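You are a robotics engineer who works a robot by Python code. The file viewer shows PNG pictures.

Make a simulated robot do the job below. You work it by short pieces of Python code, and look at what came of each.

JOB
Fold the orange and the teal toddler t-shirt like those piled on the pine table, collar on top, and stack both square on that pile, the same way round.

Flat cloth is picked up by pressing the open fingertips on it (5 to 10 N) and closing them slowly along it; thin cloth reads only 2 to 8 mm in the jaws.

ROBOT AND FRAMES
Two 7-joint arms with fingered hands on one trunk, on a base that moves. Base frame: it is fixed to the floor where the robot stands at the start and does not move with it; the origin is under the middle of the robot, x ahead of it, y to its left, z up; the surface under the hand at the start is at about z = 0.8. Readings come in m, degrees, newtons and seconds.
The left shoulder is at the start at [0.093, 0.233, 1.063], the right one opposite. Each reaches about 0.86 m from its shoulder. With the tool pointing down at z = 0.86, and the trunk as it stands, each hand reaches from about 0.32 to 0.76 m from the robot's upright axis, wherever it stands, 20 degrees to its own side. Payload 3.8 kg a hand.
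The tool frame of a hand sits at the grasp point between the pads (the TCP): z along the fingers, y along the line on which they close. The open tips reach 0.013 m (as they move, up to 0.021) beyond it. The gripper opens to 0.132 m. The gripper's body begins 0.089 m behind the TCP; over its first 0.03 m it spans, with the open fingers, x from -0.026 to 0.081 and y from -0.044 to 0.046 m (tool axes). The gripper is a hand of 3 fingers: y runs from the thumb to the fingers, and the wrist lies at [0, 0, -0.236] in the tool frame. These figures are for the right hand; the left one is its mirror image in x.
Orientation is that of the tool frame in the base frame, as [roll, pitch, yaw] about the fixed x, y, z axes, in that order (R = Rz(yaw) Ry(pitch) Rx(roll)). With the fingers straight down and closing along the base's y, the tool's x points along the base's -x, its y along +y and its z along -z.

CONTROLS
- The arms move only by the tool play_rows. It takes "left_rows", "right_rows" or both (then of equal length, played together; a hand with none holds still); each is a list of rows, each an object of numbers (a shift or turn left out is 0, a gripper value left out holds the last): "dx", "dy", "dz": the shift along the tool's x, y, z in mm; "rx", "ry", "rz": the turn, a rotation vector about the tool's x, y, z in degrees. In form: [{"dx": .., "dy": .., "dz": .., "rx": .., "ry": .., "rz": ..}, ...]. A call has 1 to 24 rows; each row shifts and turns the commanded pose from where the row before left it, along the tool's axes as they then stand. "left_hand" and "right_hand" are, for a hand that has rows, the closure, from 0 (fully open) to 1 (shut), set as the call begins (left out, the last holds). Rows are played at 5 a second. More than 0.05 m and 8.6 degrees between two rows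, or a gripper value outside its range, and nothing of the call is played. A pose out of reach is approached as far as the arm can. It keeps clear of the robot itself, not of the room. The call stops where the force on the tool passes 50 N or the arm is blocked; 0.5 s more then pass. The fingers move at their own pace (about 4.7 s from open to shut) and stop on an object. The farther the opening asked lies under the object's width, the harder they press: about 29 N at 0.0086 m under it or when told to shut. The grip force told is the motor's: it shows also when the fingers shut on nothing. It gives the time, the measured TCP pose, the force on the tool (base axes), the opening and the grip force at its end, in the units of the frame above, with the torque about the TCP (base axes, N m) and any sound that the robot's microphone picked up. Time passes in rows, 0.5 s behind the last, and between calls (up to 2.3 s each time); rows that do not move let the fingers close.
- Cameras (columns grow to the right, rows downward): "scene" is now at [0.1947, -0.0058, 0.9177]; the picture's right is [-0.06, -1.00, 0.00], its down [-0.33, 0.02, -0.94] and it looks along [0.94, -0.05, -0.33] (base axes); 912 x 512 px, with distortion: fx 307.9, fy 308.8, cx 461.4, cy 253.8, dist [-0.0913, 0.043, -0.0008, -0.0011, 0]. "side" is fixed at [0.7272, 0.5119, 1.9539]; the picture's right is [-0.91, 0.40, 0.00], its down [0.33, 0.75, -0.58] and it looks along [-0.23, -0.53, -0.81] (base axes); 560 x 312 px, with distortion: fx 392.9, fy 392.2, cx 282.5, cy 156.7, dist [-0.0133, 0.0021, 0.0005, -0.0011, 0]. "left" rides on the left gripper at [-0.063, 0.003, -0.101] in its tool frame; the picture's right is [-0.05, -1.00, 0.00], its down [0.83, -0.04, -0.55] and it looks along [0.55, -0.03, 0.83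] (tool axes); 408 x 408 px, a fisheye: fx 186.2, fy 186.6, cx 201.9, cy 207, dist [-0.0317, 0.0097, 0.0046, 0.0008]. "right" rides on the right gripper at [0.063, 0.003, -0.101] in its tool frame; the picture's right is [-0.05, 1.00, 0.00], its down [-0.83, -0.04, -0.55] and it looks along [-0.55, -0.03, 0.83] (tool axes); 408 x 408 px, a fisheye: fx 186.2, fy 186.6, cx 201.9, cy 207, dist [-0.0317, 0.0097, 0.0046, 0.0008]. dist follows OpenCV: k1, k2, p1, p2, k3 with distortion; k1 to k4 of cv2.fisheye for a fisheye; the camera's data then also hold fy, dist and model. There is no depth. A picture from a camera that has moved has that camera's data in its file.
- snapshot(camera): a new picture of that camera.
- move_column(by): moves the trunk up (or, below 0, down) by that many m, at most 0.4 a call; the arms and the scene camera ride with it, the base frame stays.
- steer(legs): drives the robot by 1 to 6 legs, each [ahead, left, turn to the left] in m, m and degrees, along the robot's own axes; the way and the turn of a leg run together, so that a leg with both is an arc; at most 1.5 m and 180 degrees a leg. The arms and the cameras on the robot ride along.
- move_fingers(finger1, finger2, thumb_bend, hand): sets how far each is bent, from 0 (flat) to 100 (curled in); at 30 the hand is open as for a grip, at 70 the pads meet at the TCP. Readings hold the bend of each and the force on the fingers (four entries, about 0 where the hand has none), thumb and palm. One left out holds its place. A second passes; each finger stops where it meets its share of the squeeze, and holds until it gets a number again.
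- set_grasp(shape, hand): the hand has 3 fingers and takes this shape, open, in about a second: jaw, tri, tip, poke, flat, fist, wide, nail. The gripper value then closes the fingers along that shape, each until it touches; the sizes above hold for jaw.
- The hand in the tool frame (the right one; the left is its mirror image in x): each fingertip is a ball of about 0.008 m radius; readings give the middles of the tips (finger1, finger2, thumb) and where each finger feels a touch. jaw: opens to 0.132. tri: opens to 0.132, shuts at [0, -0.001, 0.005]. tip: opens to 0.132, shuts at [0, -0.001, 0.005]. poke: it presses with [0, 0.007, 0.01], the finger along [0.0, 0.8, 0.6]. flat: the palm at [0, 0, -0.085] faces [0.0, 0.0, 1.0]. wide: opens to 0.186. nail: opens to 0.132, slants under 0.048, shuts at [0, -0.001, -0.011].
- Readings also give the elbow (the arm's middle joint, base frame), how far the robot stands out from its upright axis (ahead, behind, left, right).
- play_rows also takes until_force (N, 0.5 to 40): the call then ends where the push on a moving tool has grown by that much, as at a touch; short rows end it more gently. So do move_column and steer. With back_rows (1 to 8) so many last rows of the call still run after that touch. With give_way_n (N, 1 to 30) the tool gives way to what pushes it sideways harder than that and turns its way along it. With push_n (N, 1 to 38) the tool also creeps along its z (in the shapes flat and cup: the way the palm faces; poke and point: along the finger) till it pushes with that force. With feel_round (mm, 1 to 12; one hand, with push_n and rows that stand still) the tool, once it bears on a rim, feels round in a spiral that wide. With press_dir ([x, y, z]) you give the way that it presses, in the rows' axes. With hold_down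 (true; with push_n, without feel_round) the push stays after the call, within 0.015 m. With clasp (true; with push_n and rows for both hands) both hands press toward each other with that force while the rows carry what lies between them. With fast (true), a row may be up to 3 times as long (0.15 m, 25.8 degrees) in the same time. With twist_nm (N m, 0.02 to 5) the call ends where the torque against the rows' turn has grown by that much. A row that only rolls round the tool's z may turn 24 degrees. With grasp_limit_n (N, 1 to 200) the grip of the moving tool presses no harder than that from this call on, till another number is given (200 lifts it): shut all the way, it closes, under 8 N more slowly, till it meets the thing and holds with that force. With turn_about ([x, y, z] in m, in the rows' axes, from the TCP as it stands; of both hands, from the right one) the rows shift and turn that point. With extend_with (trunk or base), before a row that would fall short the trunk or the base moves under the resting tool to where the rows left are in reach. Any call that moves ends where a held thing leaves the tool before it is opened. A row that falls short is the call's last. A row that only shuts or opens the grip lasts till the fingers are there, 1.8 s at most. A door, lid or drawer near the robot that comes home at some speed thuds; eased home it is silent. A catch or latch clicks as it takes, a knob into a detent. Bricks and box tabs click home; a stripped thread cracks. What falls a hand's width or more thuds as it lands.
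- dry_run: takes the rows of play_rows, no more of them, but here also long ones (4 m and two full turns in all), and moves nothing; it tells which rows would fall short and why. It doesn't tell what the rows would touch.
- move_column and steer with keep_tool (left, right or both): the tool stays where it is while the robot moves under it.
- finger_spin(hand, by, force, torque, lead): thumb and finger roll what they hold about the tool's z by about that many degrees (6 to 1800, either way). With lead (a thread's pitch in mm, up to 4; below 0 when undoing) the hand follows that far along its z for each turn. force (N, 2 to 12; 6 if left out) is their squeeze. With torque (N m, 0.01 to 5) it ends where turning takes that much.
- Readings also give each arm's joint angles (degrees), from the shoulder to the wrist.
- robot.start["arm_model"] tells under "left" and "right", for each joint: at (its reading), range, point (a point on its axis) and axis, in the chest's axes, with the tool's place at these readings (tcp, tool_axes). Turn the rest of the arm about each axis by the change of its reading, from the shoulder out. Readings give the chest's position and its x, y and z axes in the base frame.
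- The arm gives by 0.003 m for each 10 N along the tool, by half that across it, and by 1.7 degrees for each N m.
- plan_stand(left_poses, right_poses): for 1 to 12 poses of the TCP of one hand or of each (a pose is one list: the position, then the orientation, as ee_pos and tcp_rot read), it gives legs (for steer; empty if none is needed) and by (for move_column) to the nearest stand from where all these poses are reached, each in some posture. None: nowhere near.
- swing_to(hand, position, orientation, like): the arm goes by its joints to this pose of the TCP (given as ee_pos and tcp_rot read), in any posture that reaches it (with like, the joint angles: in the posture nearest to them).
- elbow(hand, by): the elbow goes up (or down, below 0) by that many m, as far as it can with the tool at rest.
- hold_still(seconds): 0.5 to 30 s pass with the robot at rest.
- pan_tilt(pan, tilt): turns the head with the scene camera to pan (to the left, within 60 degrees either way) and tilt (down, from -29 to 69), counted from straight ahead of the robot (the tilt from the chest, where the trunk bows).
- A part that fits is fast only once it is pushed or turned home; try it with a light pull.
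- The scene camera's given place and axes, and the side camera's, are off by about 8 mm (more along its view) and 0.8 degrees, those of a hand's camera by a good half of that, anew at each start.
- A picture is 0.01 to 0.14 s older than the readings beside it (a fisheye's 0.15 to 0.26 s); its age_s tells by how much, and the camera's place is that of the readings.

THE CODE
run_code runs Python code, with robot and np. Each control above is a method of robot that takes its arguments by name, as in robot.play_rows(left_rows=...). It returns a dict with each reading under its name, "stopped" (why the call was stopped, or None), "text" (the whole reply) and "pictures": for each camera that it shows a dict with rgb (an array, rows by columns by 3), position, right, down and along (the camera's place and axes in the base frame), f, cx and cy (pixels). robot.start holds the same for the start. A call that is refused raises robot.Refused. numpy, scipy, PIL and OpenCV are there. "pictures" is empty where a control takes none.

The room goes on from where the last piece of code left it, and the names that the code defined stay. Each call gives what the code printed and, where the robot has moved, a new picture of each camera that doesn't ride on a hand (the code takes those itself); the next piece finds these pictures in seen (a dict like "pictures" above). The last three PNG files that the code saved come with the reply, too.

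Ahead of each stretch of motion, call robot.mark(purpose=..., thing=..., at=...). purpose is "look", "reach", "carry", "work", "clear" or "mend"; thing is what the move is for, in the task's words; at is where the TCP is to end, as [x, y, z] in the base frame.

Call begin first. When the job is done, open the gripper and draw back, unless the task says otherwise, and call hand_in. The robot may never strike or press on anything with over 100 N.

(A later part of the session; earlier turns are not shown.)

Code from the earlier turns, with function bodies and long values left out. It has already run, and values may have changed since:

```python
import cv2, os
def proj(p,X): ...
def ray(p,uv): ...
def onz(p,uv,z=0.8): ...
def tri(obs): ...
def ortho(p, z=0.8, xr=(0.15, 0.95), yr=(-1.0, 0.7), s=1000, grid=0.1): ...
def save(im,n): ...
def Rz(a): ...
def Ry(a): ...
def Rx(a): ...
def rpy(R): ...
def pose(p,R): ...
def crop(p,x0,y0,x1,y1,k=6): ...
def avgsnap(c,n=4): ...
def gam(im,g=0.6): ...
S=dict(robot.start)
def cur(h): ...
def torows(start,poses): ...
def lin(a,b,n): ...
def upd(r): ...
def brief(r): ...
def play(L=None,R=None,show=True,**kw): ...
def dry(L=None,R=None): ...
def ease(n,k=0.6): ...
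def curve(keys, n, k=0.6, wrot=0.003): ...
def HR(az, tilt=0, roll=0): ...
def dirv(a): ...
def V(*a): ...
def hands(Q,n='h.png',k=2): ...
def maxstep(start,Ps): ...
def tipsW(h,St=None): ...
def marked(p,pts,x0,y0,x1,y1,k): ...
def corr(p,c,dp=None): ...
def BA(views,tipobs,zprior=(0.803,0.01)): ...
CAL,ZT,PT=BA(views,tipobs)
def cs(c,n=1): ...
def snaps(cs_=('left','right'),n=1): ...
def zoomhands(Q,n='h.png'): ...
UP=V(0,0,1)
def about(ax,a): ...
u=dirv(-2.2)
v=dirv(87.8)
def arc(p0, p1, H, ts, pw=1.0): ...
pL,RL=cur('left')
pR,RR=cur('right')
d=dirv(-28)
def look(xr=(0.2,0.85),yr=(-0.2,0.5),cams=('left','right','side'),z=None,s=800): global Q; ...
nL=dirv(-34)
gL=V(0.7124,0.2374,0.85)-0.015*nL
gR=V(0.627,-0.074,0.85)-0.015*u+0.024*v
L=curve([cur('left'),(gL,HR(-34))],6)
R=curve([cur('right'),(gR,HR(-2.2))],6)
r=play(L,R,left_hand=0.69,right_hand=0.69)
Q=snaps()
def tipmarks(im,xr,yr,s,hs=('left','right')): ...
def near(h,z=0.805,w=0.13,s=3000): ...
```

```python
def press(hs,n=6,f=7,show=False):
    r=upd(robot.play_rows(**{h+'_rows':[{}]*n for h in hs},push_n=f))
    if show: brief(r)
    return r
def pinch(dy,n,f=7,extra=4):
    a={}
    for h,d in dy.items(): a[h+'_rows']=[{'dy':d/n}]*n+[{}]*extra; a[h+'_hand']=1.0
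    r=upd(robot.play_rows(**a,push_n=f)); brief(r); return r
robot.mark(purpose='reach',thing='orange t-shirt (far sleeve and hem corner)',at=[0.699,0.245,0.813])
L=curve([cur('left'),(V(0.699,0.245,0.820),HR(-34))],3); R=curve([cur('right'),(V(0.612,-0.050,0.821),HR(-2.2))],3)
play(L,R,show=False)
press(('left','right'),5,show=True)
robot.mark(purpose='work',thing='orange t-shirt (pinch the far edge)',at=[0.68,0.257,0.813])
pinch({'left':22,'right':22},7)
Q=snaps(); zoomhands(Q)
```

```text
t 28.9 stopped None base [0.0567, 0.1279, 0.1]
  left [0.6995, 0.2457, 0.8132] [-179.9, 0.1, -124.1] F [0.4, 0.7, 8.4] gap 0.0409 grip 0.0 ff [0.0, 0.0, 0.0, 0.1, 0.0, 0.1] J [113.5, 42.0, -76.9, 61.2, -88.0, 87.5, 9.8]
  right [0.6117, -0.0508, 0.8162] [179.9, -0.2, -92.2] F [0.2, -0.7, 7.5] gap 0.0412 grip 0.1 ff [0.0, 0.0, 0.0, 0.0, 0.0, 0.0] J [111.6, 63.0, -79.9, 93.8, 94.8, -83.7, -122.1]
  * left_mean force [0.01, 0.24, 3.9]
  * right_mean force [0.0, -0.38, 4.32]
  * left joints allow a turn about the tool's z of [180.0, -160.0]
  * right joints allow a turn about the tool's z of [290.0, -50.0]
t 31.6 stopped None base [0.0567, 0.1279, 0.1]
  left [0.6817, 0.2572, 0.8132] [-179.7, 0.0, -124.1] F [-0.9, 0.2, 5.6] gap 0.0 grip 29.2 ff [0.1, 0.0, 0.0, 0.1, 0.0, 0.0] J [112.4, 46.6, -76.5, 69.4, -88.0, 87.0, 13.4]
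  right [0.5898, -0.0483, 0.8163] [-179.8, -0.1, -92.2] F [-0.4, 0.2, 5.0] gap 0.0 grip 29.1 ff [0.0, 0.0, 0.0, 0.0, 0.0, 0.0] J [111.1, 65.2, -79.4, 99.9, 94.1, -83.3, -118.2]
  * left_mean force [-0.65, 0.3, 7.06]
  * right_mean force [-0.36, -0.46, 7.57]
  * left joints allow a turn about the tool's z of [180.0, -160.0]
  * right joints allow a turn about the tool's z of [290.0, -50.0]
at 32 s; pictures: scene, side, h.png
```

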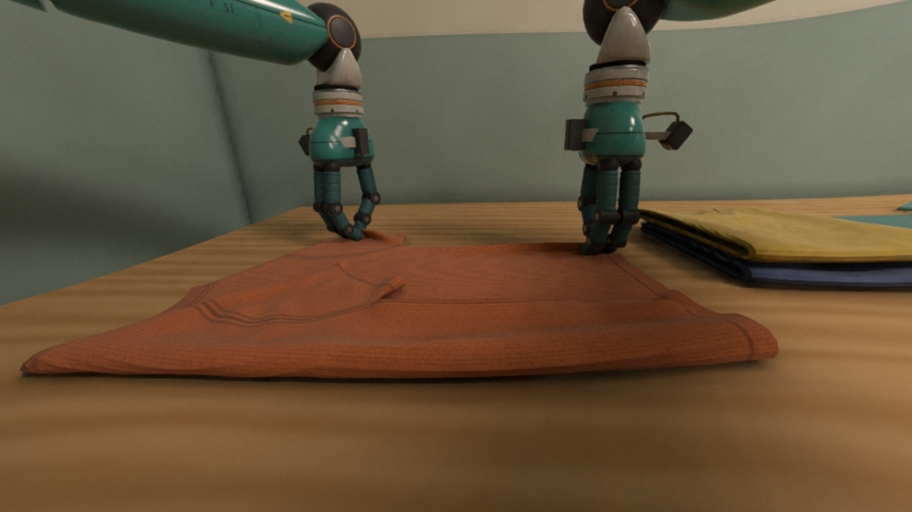

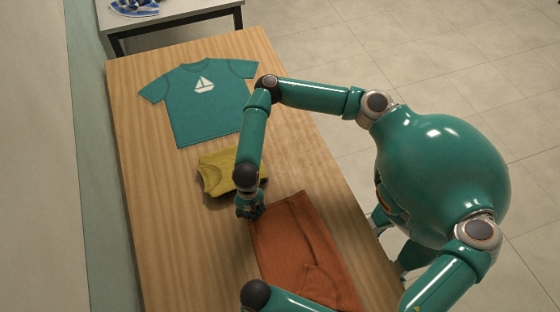

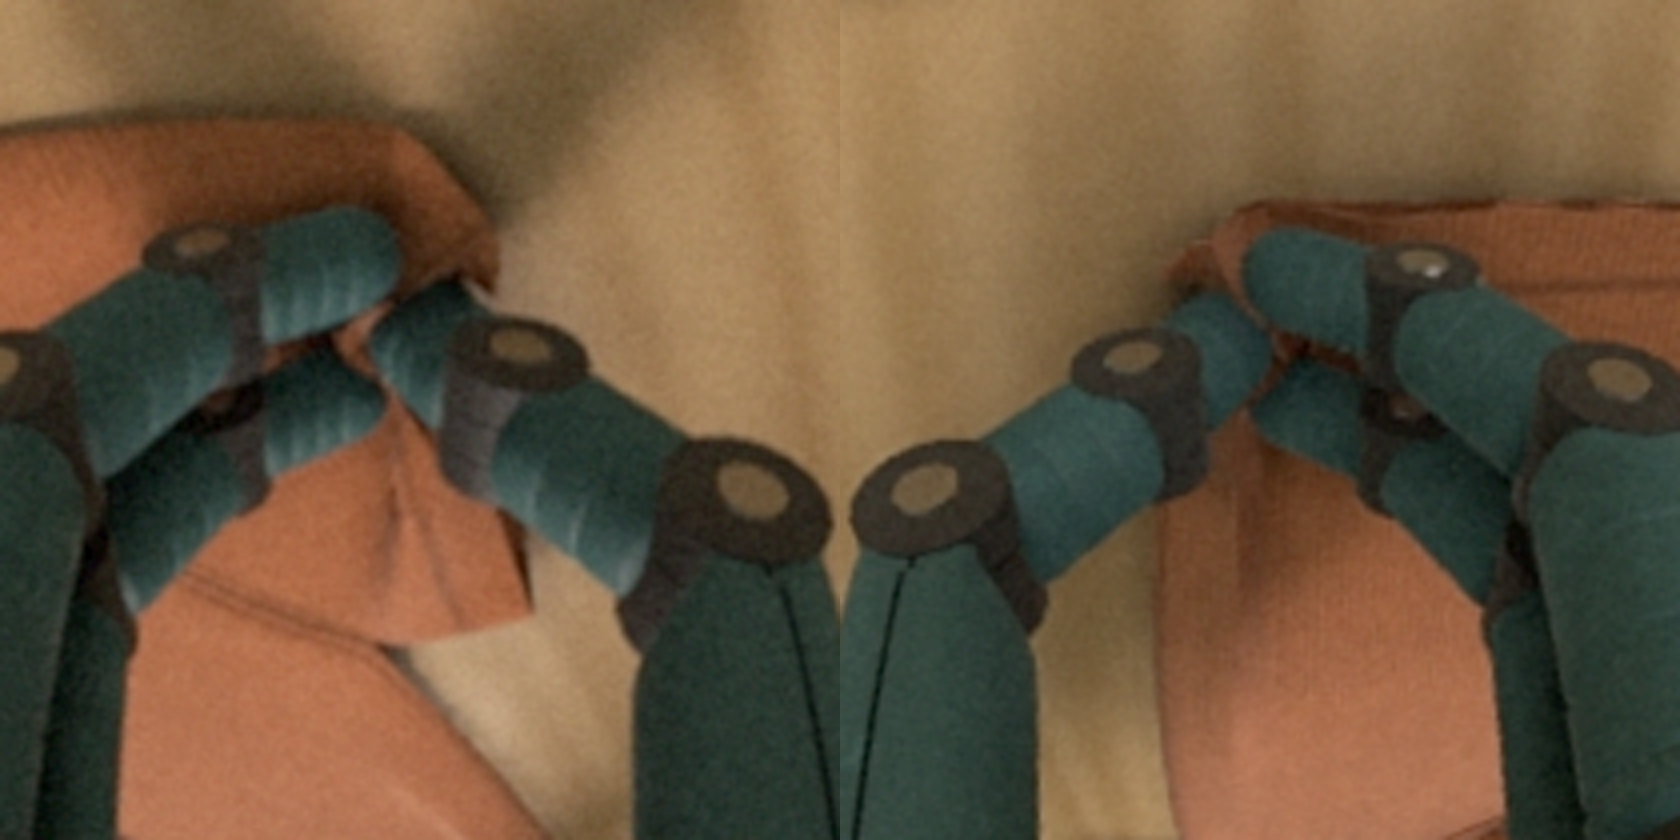

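```python
pL,RL=cur('left');pR,RR=cur('right')
eL=V(0.464,0.272,0.829); eR=V(0.535,-0.046,0.825)
ts=ease(20,0.4)
LL=[(q,about(v,-10*t)@HR(-34+63*t)) for q,t in zip(arc(pL,eL,0.90,ts),ts)]
RRr=[(q,about(v,-22*t)@HR(-2.2)) for q,t in zip(arc(pR,eR,0.838,ts),ts)]
dry(LL,RRr)
robot.mark(purpose='work',thing='orange t-shirt (fold the far side in)',at=eL.tolist())
r=play(LL[:7],RRr[:7])
Q=snaps(); hands(Q)
```

```text
every row is in reach
t 33.5 stopped None base [0.0567, 0.1279, 0.1]
  left [0.6239, 0.261, 0.8808] [-176.9, 1.1, -103.8] F [0.1, 0.1, -0.1] gap 0.0 grip 28.5 ff [0.1, 0.0, 0.0, 0.0, 0.0, 0.0] J [116.5, 57.0, -73.7, 91.0, -85.9, 91.2, 46.4]
  right [0.5754, -0.0484, 0.831] [-173.3, -0.2, -92.2] F [0.5, 0.2, -0.2] gap 0.0 grip 29.0 ff [0.1, 0.0, 0.0, 0.0, 0.0, 0.1] J [111.9, 69.4, -78.6, 110.3, 88.9, -81.6, -111.0]
  * left joints allow a turn about the tool's z of [210.0, -120.0]
  * right joints allow a turn about the tool's z of [280.0, -60.0]
at 34 s; pictures: scene, side, h.png
```

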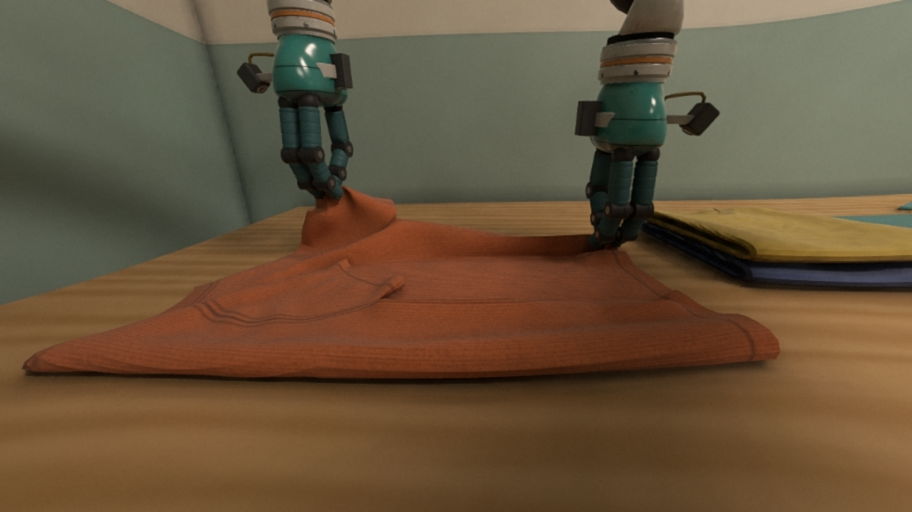

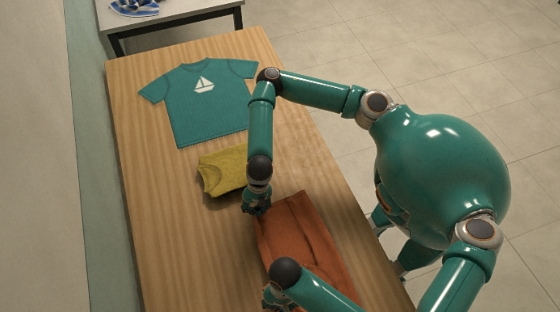

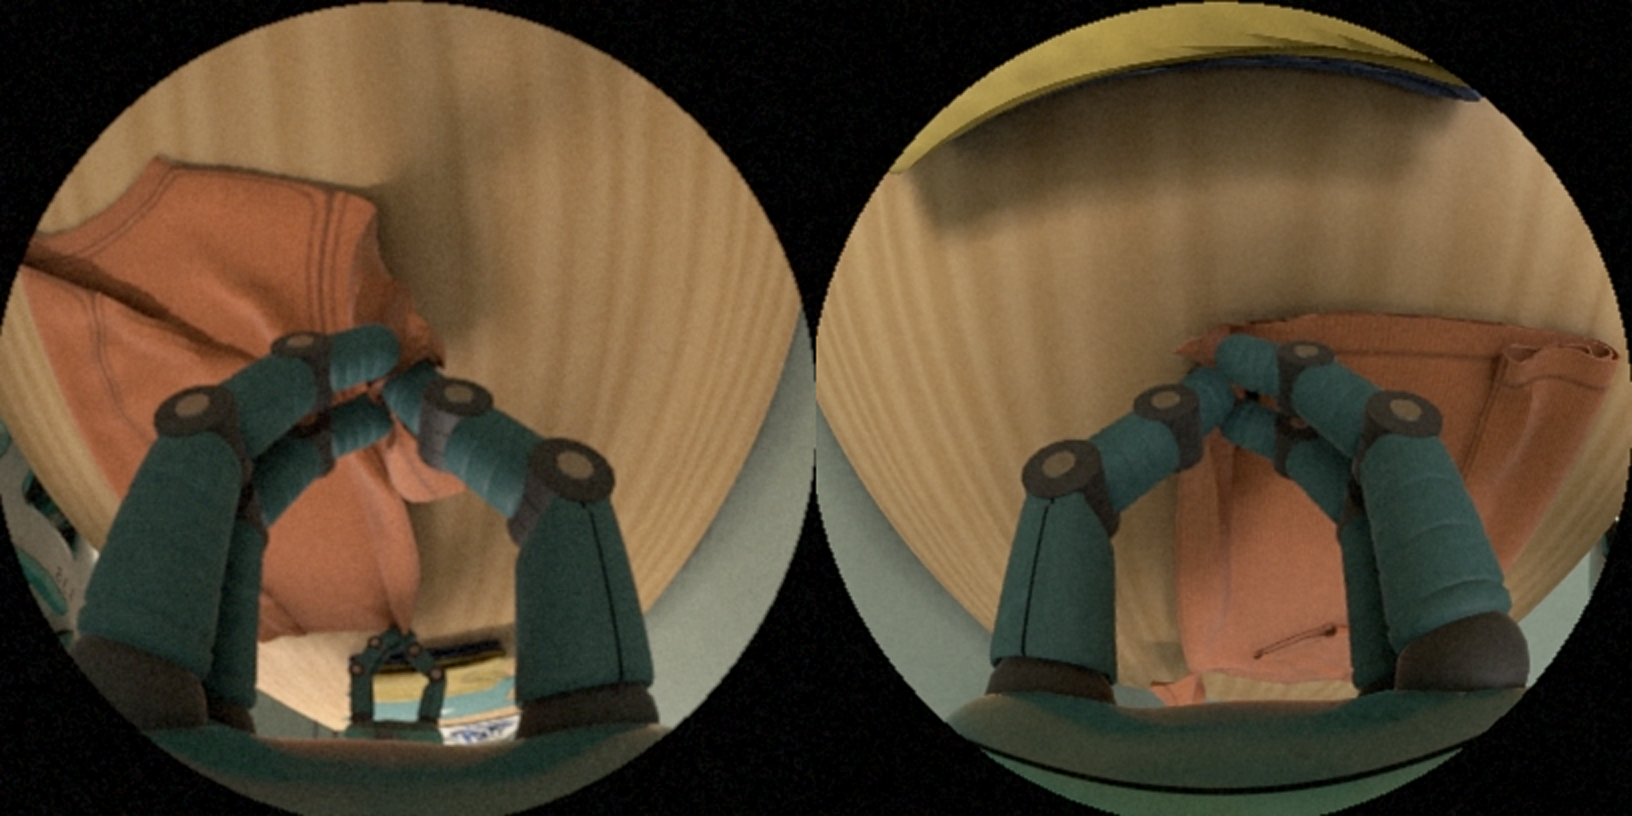

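```python
R2=[(q+UP*0.010*np.sin(np.pi*min(1,(i+1)/13)),Rm) for i,(q,Rm) in enumerate(RRr[7:])]
r=play(LL[7:],R2)
look(xr=(0.3,0.7),yr=(-0.15,0.42),s=1000)
```

```text
t 36.8 stopped None base [0.0567, 0.1279, 0.1]
  left [0.4636, 0.271, 0.8284] [-171.6, -5.5, -61.3] F [-0.1, -0.5, 0.3] gap 0.0 grip 28.9 ff [0.1, 0.0, 0.0, 0.1, 0.0, 0.1] J [109.2, 70.1, -74.9, 135.7, -97.6, 83.7, 120.6]
  right [0.5347, -0.0459, 0.825] [-158.0, 0.0, -92.1] F [0.1, 0.2, 0.5] gap 0.0 grip 29.0 ff [0.0, 0.1, 0.1, 0.0, 0.0, 0.0] J [108.7, 74.7, -79.5, 132.5, 68.3, -79.1, -91.3]
  * left joints allow a turn about the tool's z of [290.0, -50.0]
  * right joints allow a turn about the tool's z of [280.0, -80.0]
at 37 s; pictures: scene, side, h.png, o.png
```

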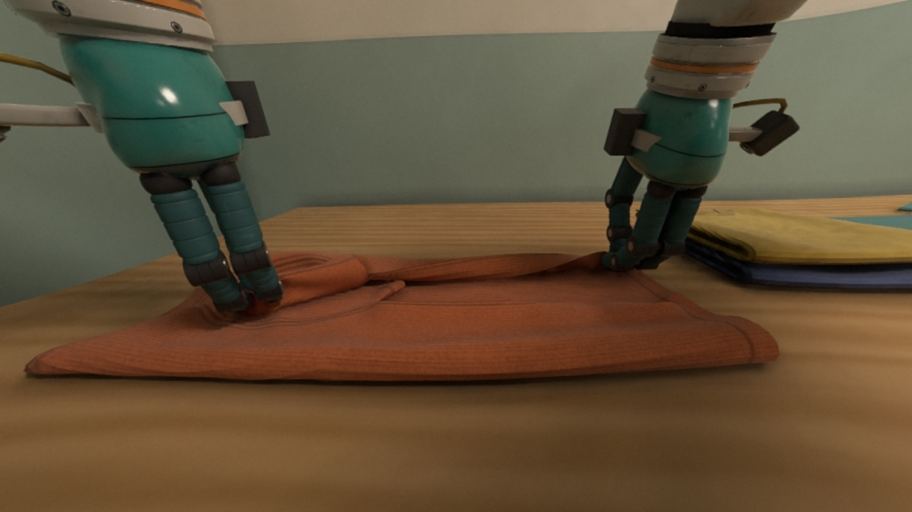

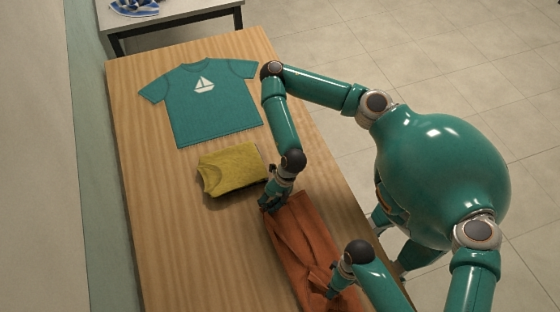

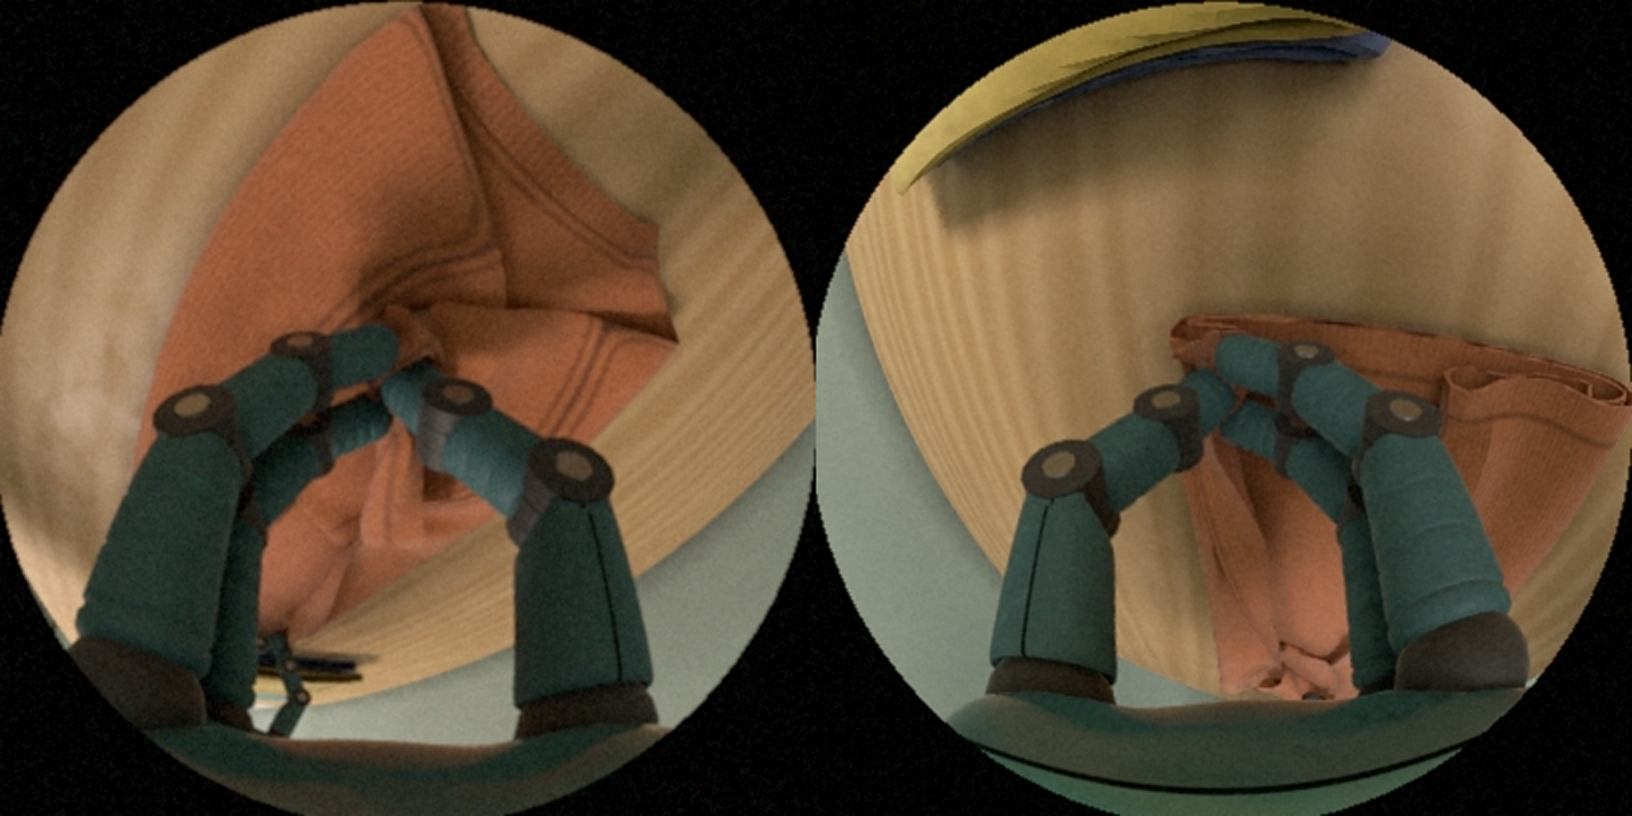

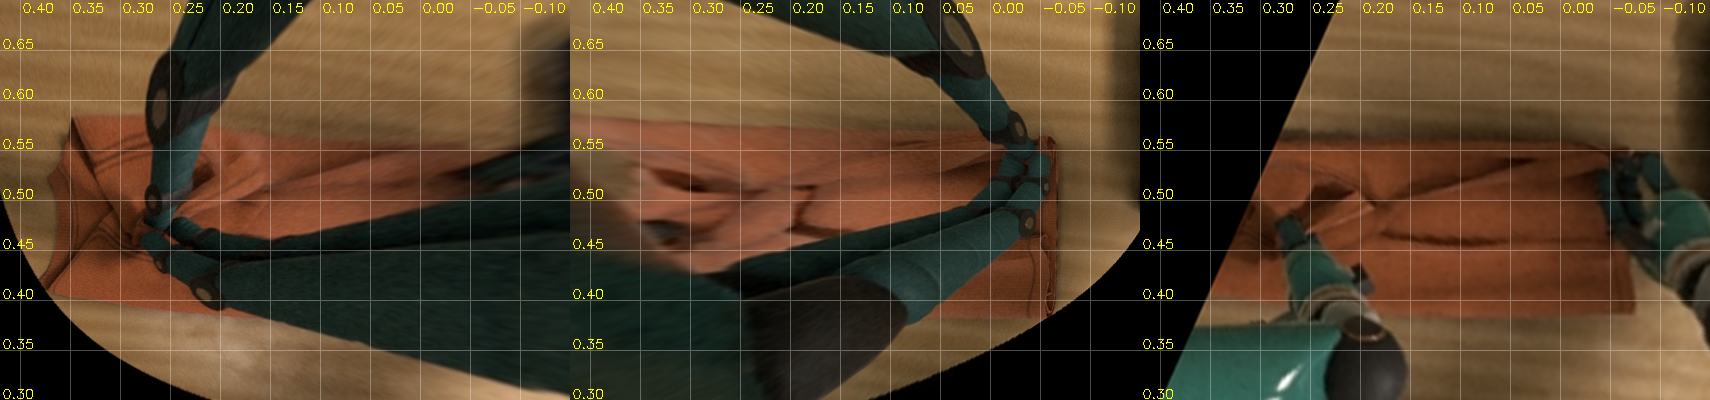

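```python
pL,RL=cur('left');pR,RR=cur('right')
dL=dirv(29)
robot.mark(purpose='clear',thing='orange t-shirt (far side)',at=(pL-0.02*dL).tolist())
L=lin((pL,RL),(V(*(pL-0.016*dL)[:2],0.831),HR(29,-2)),6)
R=lin((pR,RR),(V(*(pR-0.021*u)[:2],0.829),HR(-2.2,-3)),6)
r=play(L,R,left_hand=0.74,right_hand=0.74)
Q=snaps(); zoomhands(Q)
```

```text
t 38.3 stopped None base [0.0567, 0.1279, 0.1]
  left [0.4504, 0.2641, 0.8315] [-177.9, 0.1, -61.1] F [-0.1, -0.1, 0.2] gap 0.0339 grip 0.1 ff [0.0, 0.1, 0.0, 0.1, 0.0, 0.0] J [112.2, 67.2, -75.8, 130.8, -87.6, 85.7, 117.8]
  right [0.5143, -0.0449, 0.8289] [-176.8, 0.0, -92.3] F [0.4, 0.0, 0.1] gap 0.0342 grip 0.0 ff [0.0, 0.0, 0.1, 0.0, 0.0, 0.0] J [112.3, 72.9, -79.0, 121.1, 91.9, -81.9, -103.9]
  * left joints allow a turn about the tool's z of [290.0, -50.0]
  * right joints allow a turn about the tool's z of [270.0, -60.0]
at 38 s; pictures: scene, side, h.png
```

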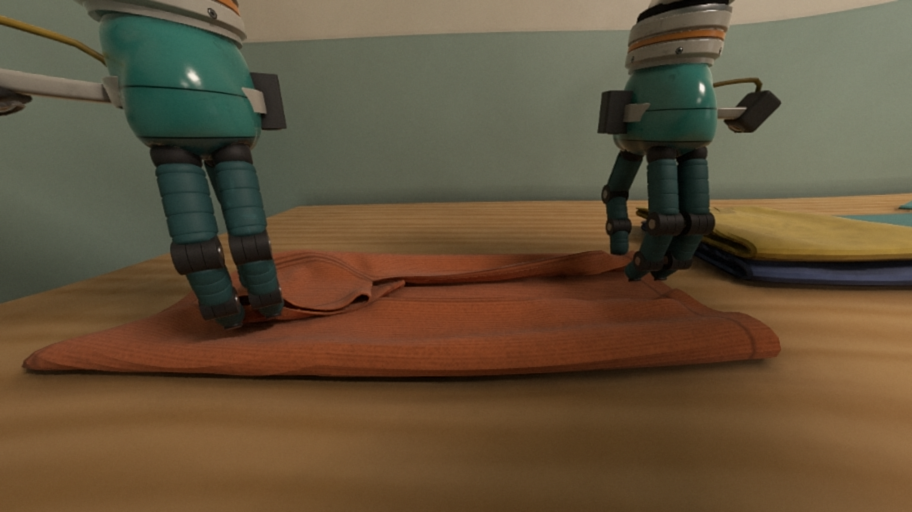

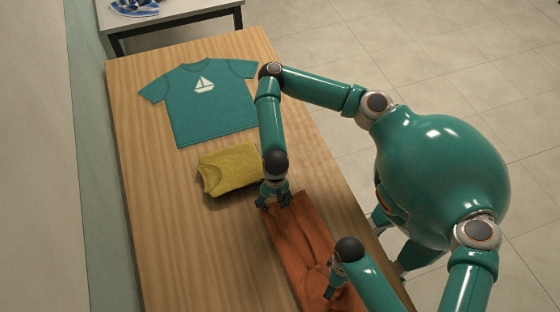

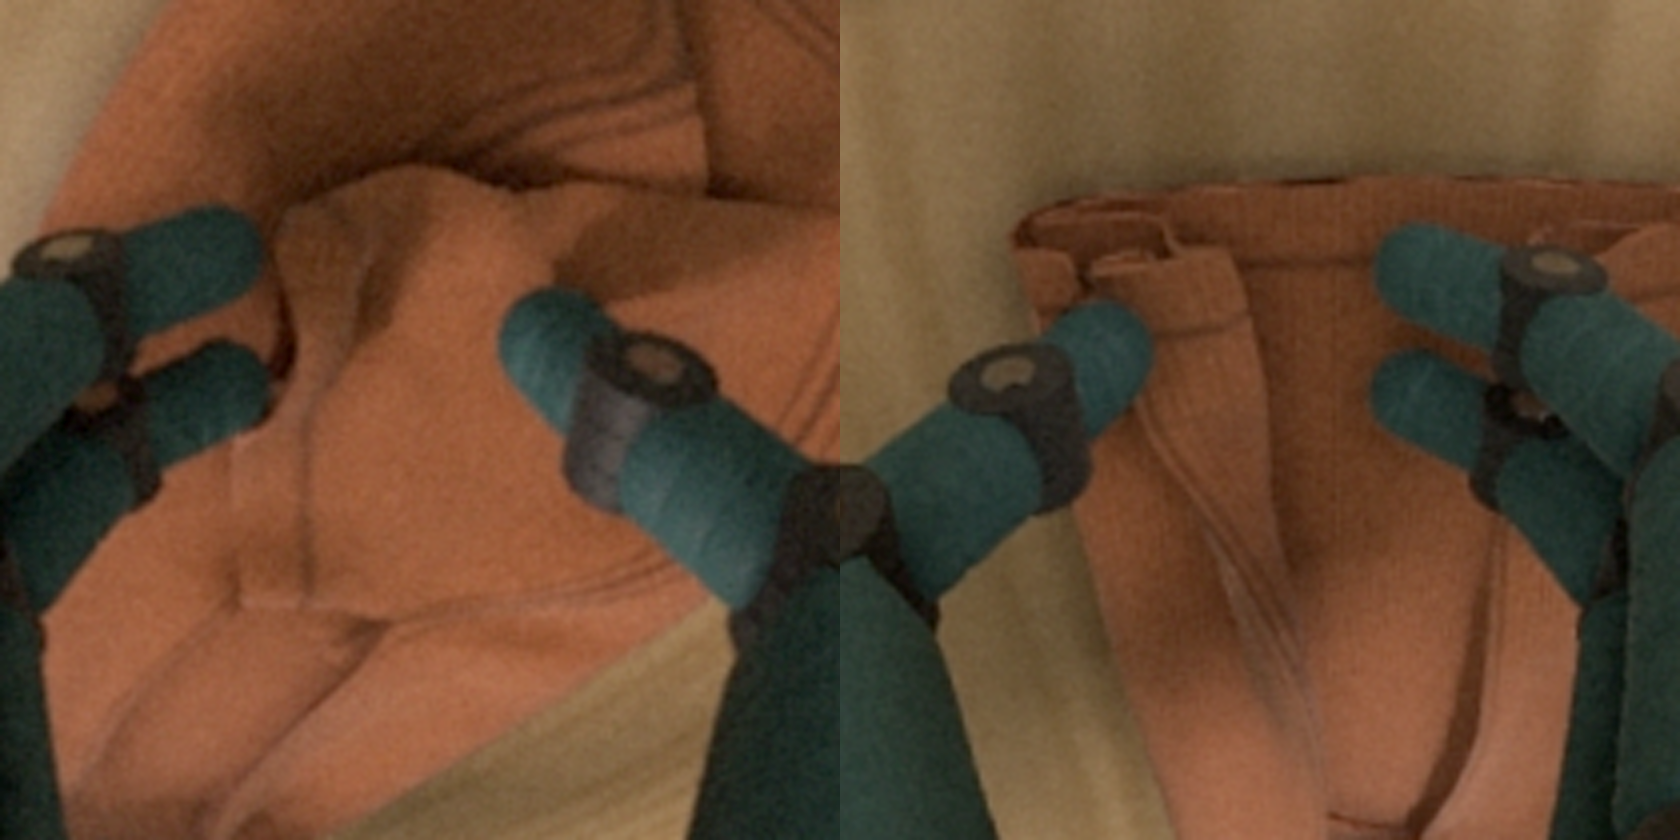

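```python
pL,RL=cur('left');pR,RR=cur('right')
hL=V(0.556,0.345,0.865);hR=V(0.424,0.355,0.865)
R1=curve([(pR,RR),(pR-0.014*u+0.004*UP,HR(-2.2,10)),(pR-0.042*u+0.007*UP,HR(-2.2,14))],6,0.2)
L1=curve([(pL,RL),(pL-0.012*dL+0.02*UP,HR(27)),(pL+0.01*u+0.05*UP+0.01*v,HR(10))],6,0.2)
R2=curve([R1[-1],(V(0.45,-0.02,0.88),HR(-12,6)),(V(0.43,0.2,0.90),HR(-65)),(hR,HR(-92))],18,0.3)
L2=curve([L1[-1],(V(0.53,0.32,0.90),HR(-55)),(hL,HR(-92))],18,0.3)
print(maxstep(cur('left'),L1+L2),maxstep(cur('right'),R1+R2))
dry(L1+L2,R1+R2)
# and the fold itself
ts=ease(8,0)
Lf=[(q,HR(-92)) for q in arc(V(0.556,0.33,0.815),V(0.54,-0.04,0.83),0.92,ts)]
Rf=[(q,HR(-92)) for q in arc(V(0.424,0.34,0.815),V(0.408,-0.035,0.83),0.92,ts)]
dry((L1+L2)[1::2]+[(V(0.556,0.33,0.815),HR(-92))]+Lf,(R1+R2)[1::2]+[(V(0.424,0.34,0.815),HR(-92))]+Rf)
```

```text
(np.float64(14.364533173468365), np.float64(6.637208126031319)) (np.float64(31.02527813178121), np.float64(6.563405837445023))
every row is in reach
every row is in reach
at 38 s; pictures: scene, side
```

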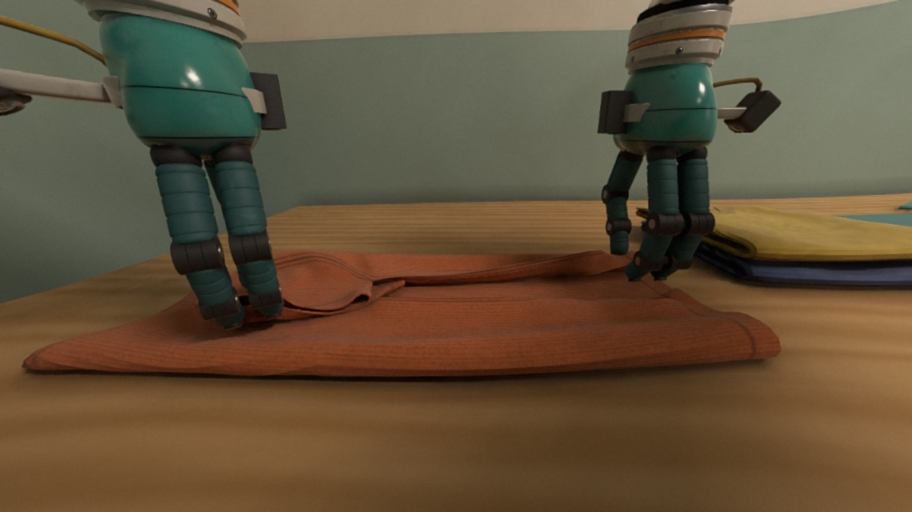

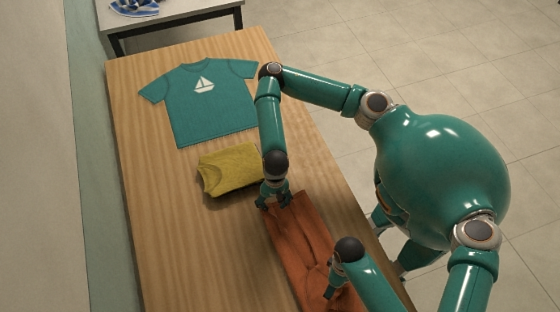

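```python
robot.mark(purpose='reach',thing='orange t-shirt (both shoulders)',at=hR.tolist())
r=play(L1+L2[:12],R1+R2[:12],left_hand=0.66,right_hand=0.72)
print(r['left_elbow'],r['right_elbow'])
look(xr=(0.3,0.7),yr=(-0.15,0.42),s=1000)
```

```text
t 42.4 stopped None base [0.0567, 0.1279, 0.1]
  left [0.5346, 0.3239, 0.8989] [-179.9, 0.0, -150.8] F [-0.1, 0.3, 0.0] gap 0.0438 grip 0.1 ff [0.0, 0.0, 0.0, 0.0, 0.1, 0.1] J [111.2, 73.3, -66.0, 112.1, -79.7, 94.7, 4.4]
  right [0.4291, 0.2151, 0.8998] [179.9, 0.0, -158.0] F [0.0, 0.0, 0.1] gap 0.0357 grip 0.0 ff [0.0, 0.0, 0.1, 0.0, 0.0, 0.1] J [135.3, 31.2, -81.7, 103.6, 107.1, -82.7, -11.5]
  * left joints allow a turn about the tool's z of [170.0, -170.0]
  * right joints allow a turn about the tool's z of [210.0, -160.0]
[0.3841, 0.5809, 1.105] [0.456, -0.082, 1.1651]
at 42 s; pictures: scene, side, h.png, o.png
```

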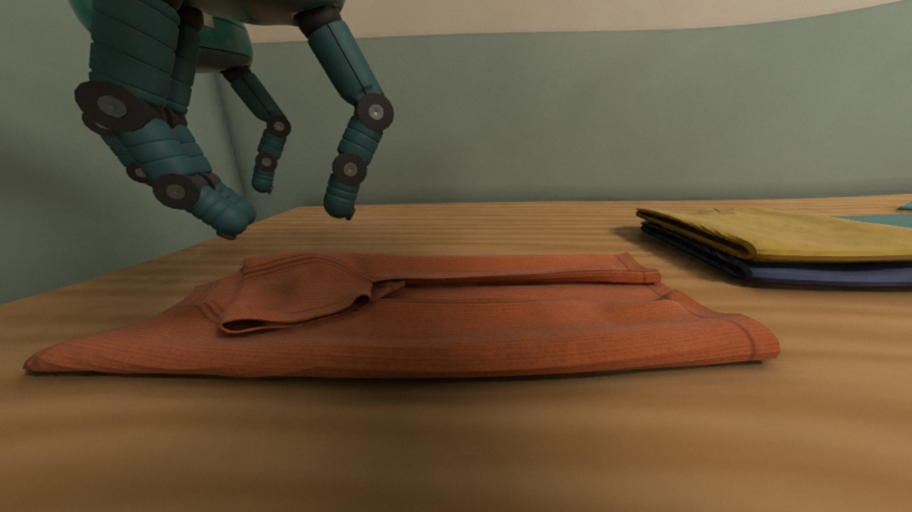

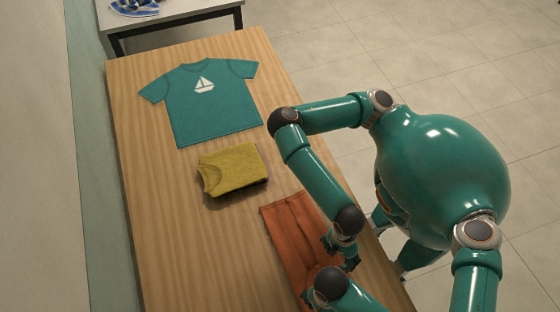

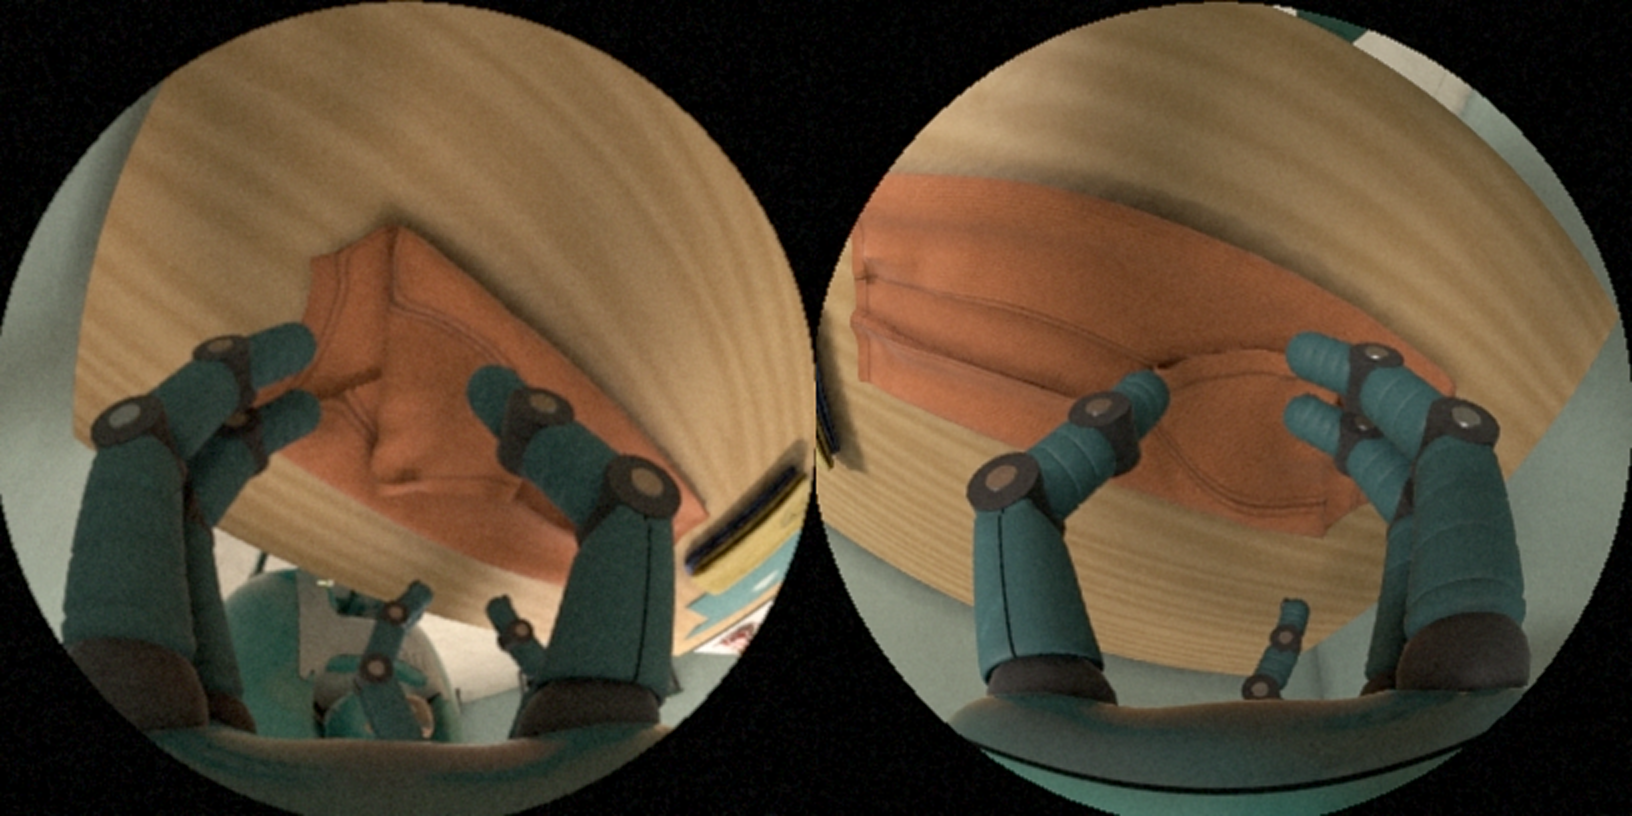

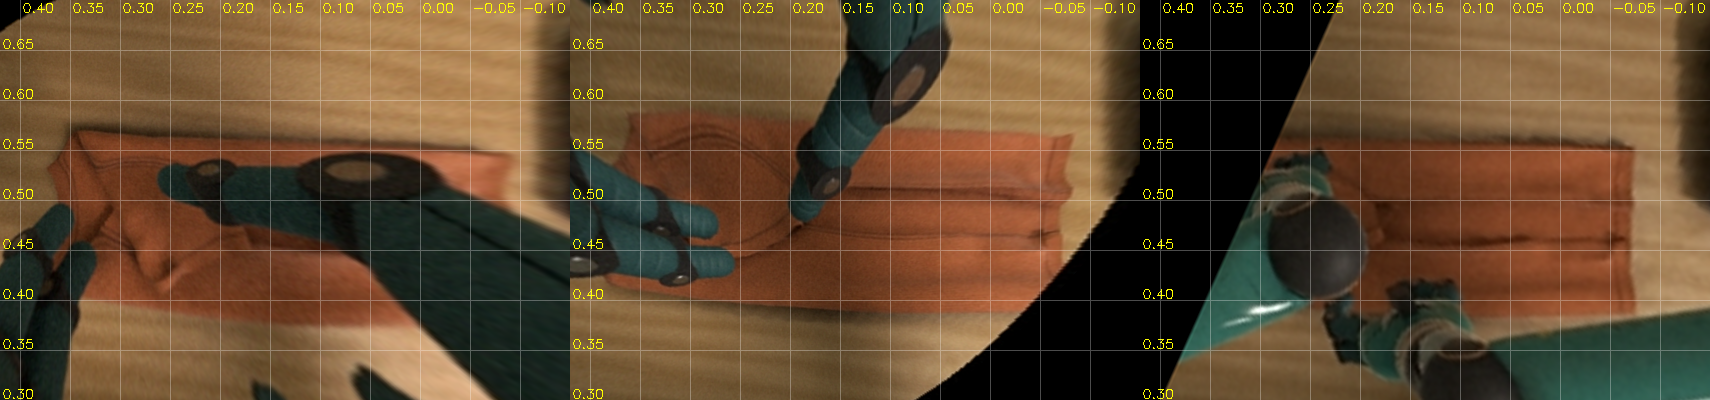

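```python
hL=V(0.553,0.337,0.85);hR=V(0.423,0.356,0.85)
L=curve([cur('left'),(hL,HR(-92.5))],7,0.3);R=curve([cur('right'),(V(0.424,0.32,0.885),HR(-86)),(hR,HR(-92.5))],7,0.3)
dry(L,R)
r=play(L,R,left_hand=0.64,right_hand=0.64)
def segdist(a0,a1,b0,b1):
    t=np.linspace(0,1,40)[:,None];A=a0+(a1-a0)*t;B=b0+(b1-b0)*t
    return np.min(np.linalg.norm(A[:,None]-B[None],axis=2))
def clear():
    W={h:cur(h)[0]-0.236*cur(h)[1][:,2] for h in ('left','right')};E={h:np.array(S[h+'_elbow']) for h in W}
    print('elbows',E,'fore-fore',segdist(E['left'],W['left'],E['right'],W['right']).round(3))
clear()
Q=snaps(); hands(Q)
save(np.hstack([near('left',0.808),near('right',0.808)]),'o.png')
```

```text
every row is in reach
t 44.3 stopped None base [0.0567, 0.1279, 0.1]
  left [0.5526, 0.3375, 0.8495] [179.6, -0.2, 177.8] F [-0.2, -0.1, 0.1] gap 0.047 grip 0.0 ff [0.0, 0.0, 0.0, 0.0, 0.0, 0.1] J [104.8, 72.1, -66.9, 109.3, -85.5, 91.4, -30.7]
  right [0.423, 0.3556, 0.8498] [-179.7, -0.2, 177.6] F [-0.1, 0.0, 0.0] gap 0.0461 grip 0.0 ff [0.0, 0.1, 0.1, 0.0, 0.0, 0.0] J [136.5, 4.2, -85.6, 72.1, 106.5, -80.7, 7.3]
  * left joints allow a turn about the tool's z of [140.0, -200.0]
  * right joints allow a turn about the tool's z of [190.0, -180.0]
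elbows {'left': array([0.385 , 0.5829, 1.079 ]), 'right': array([0.4211, 0.06  , 1.127 ])} fore-fore 0.095
at 44 s; pictures: scene, side, h.png, o.png
```

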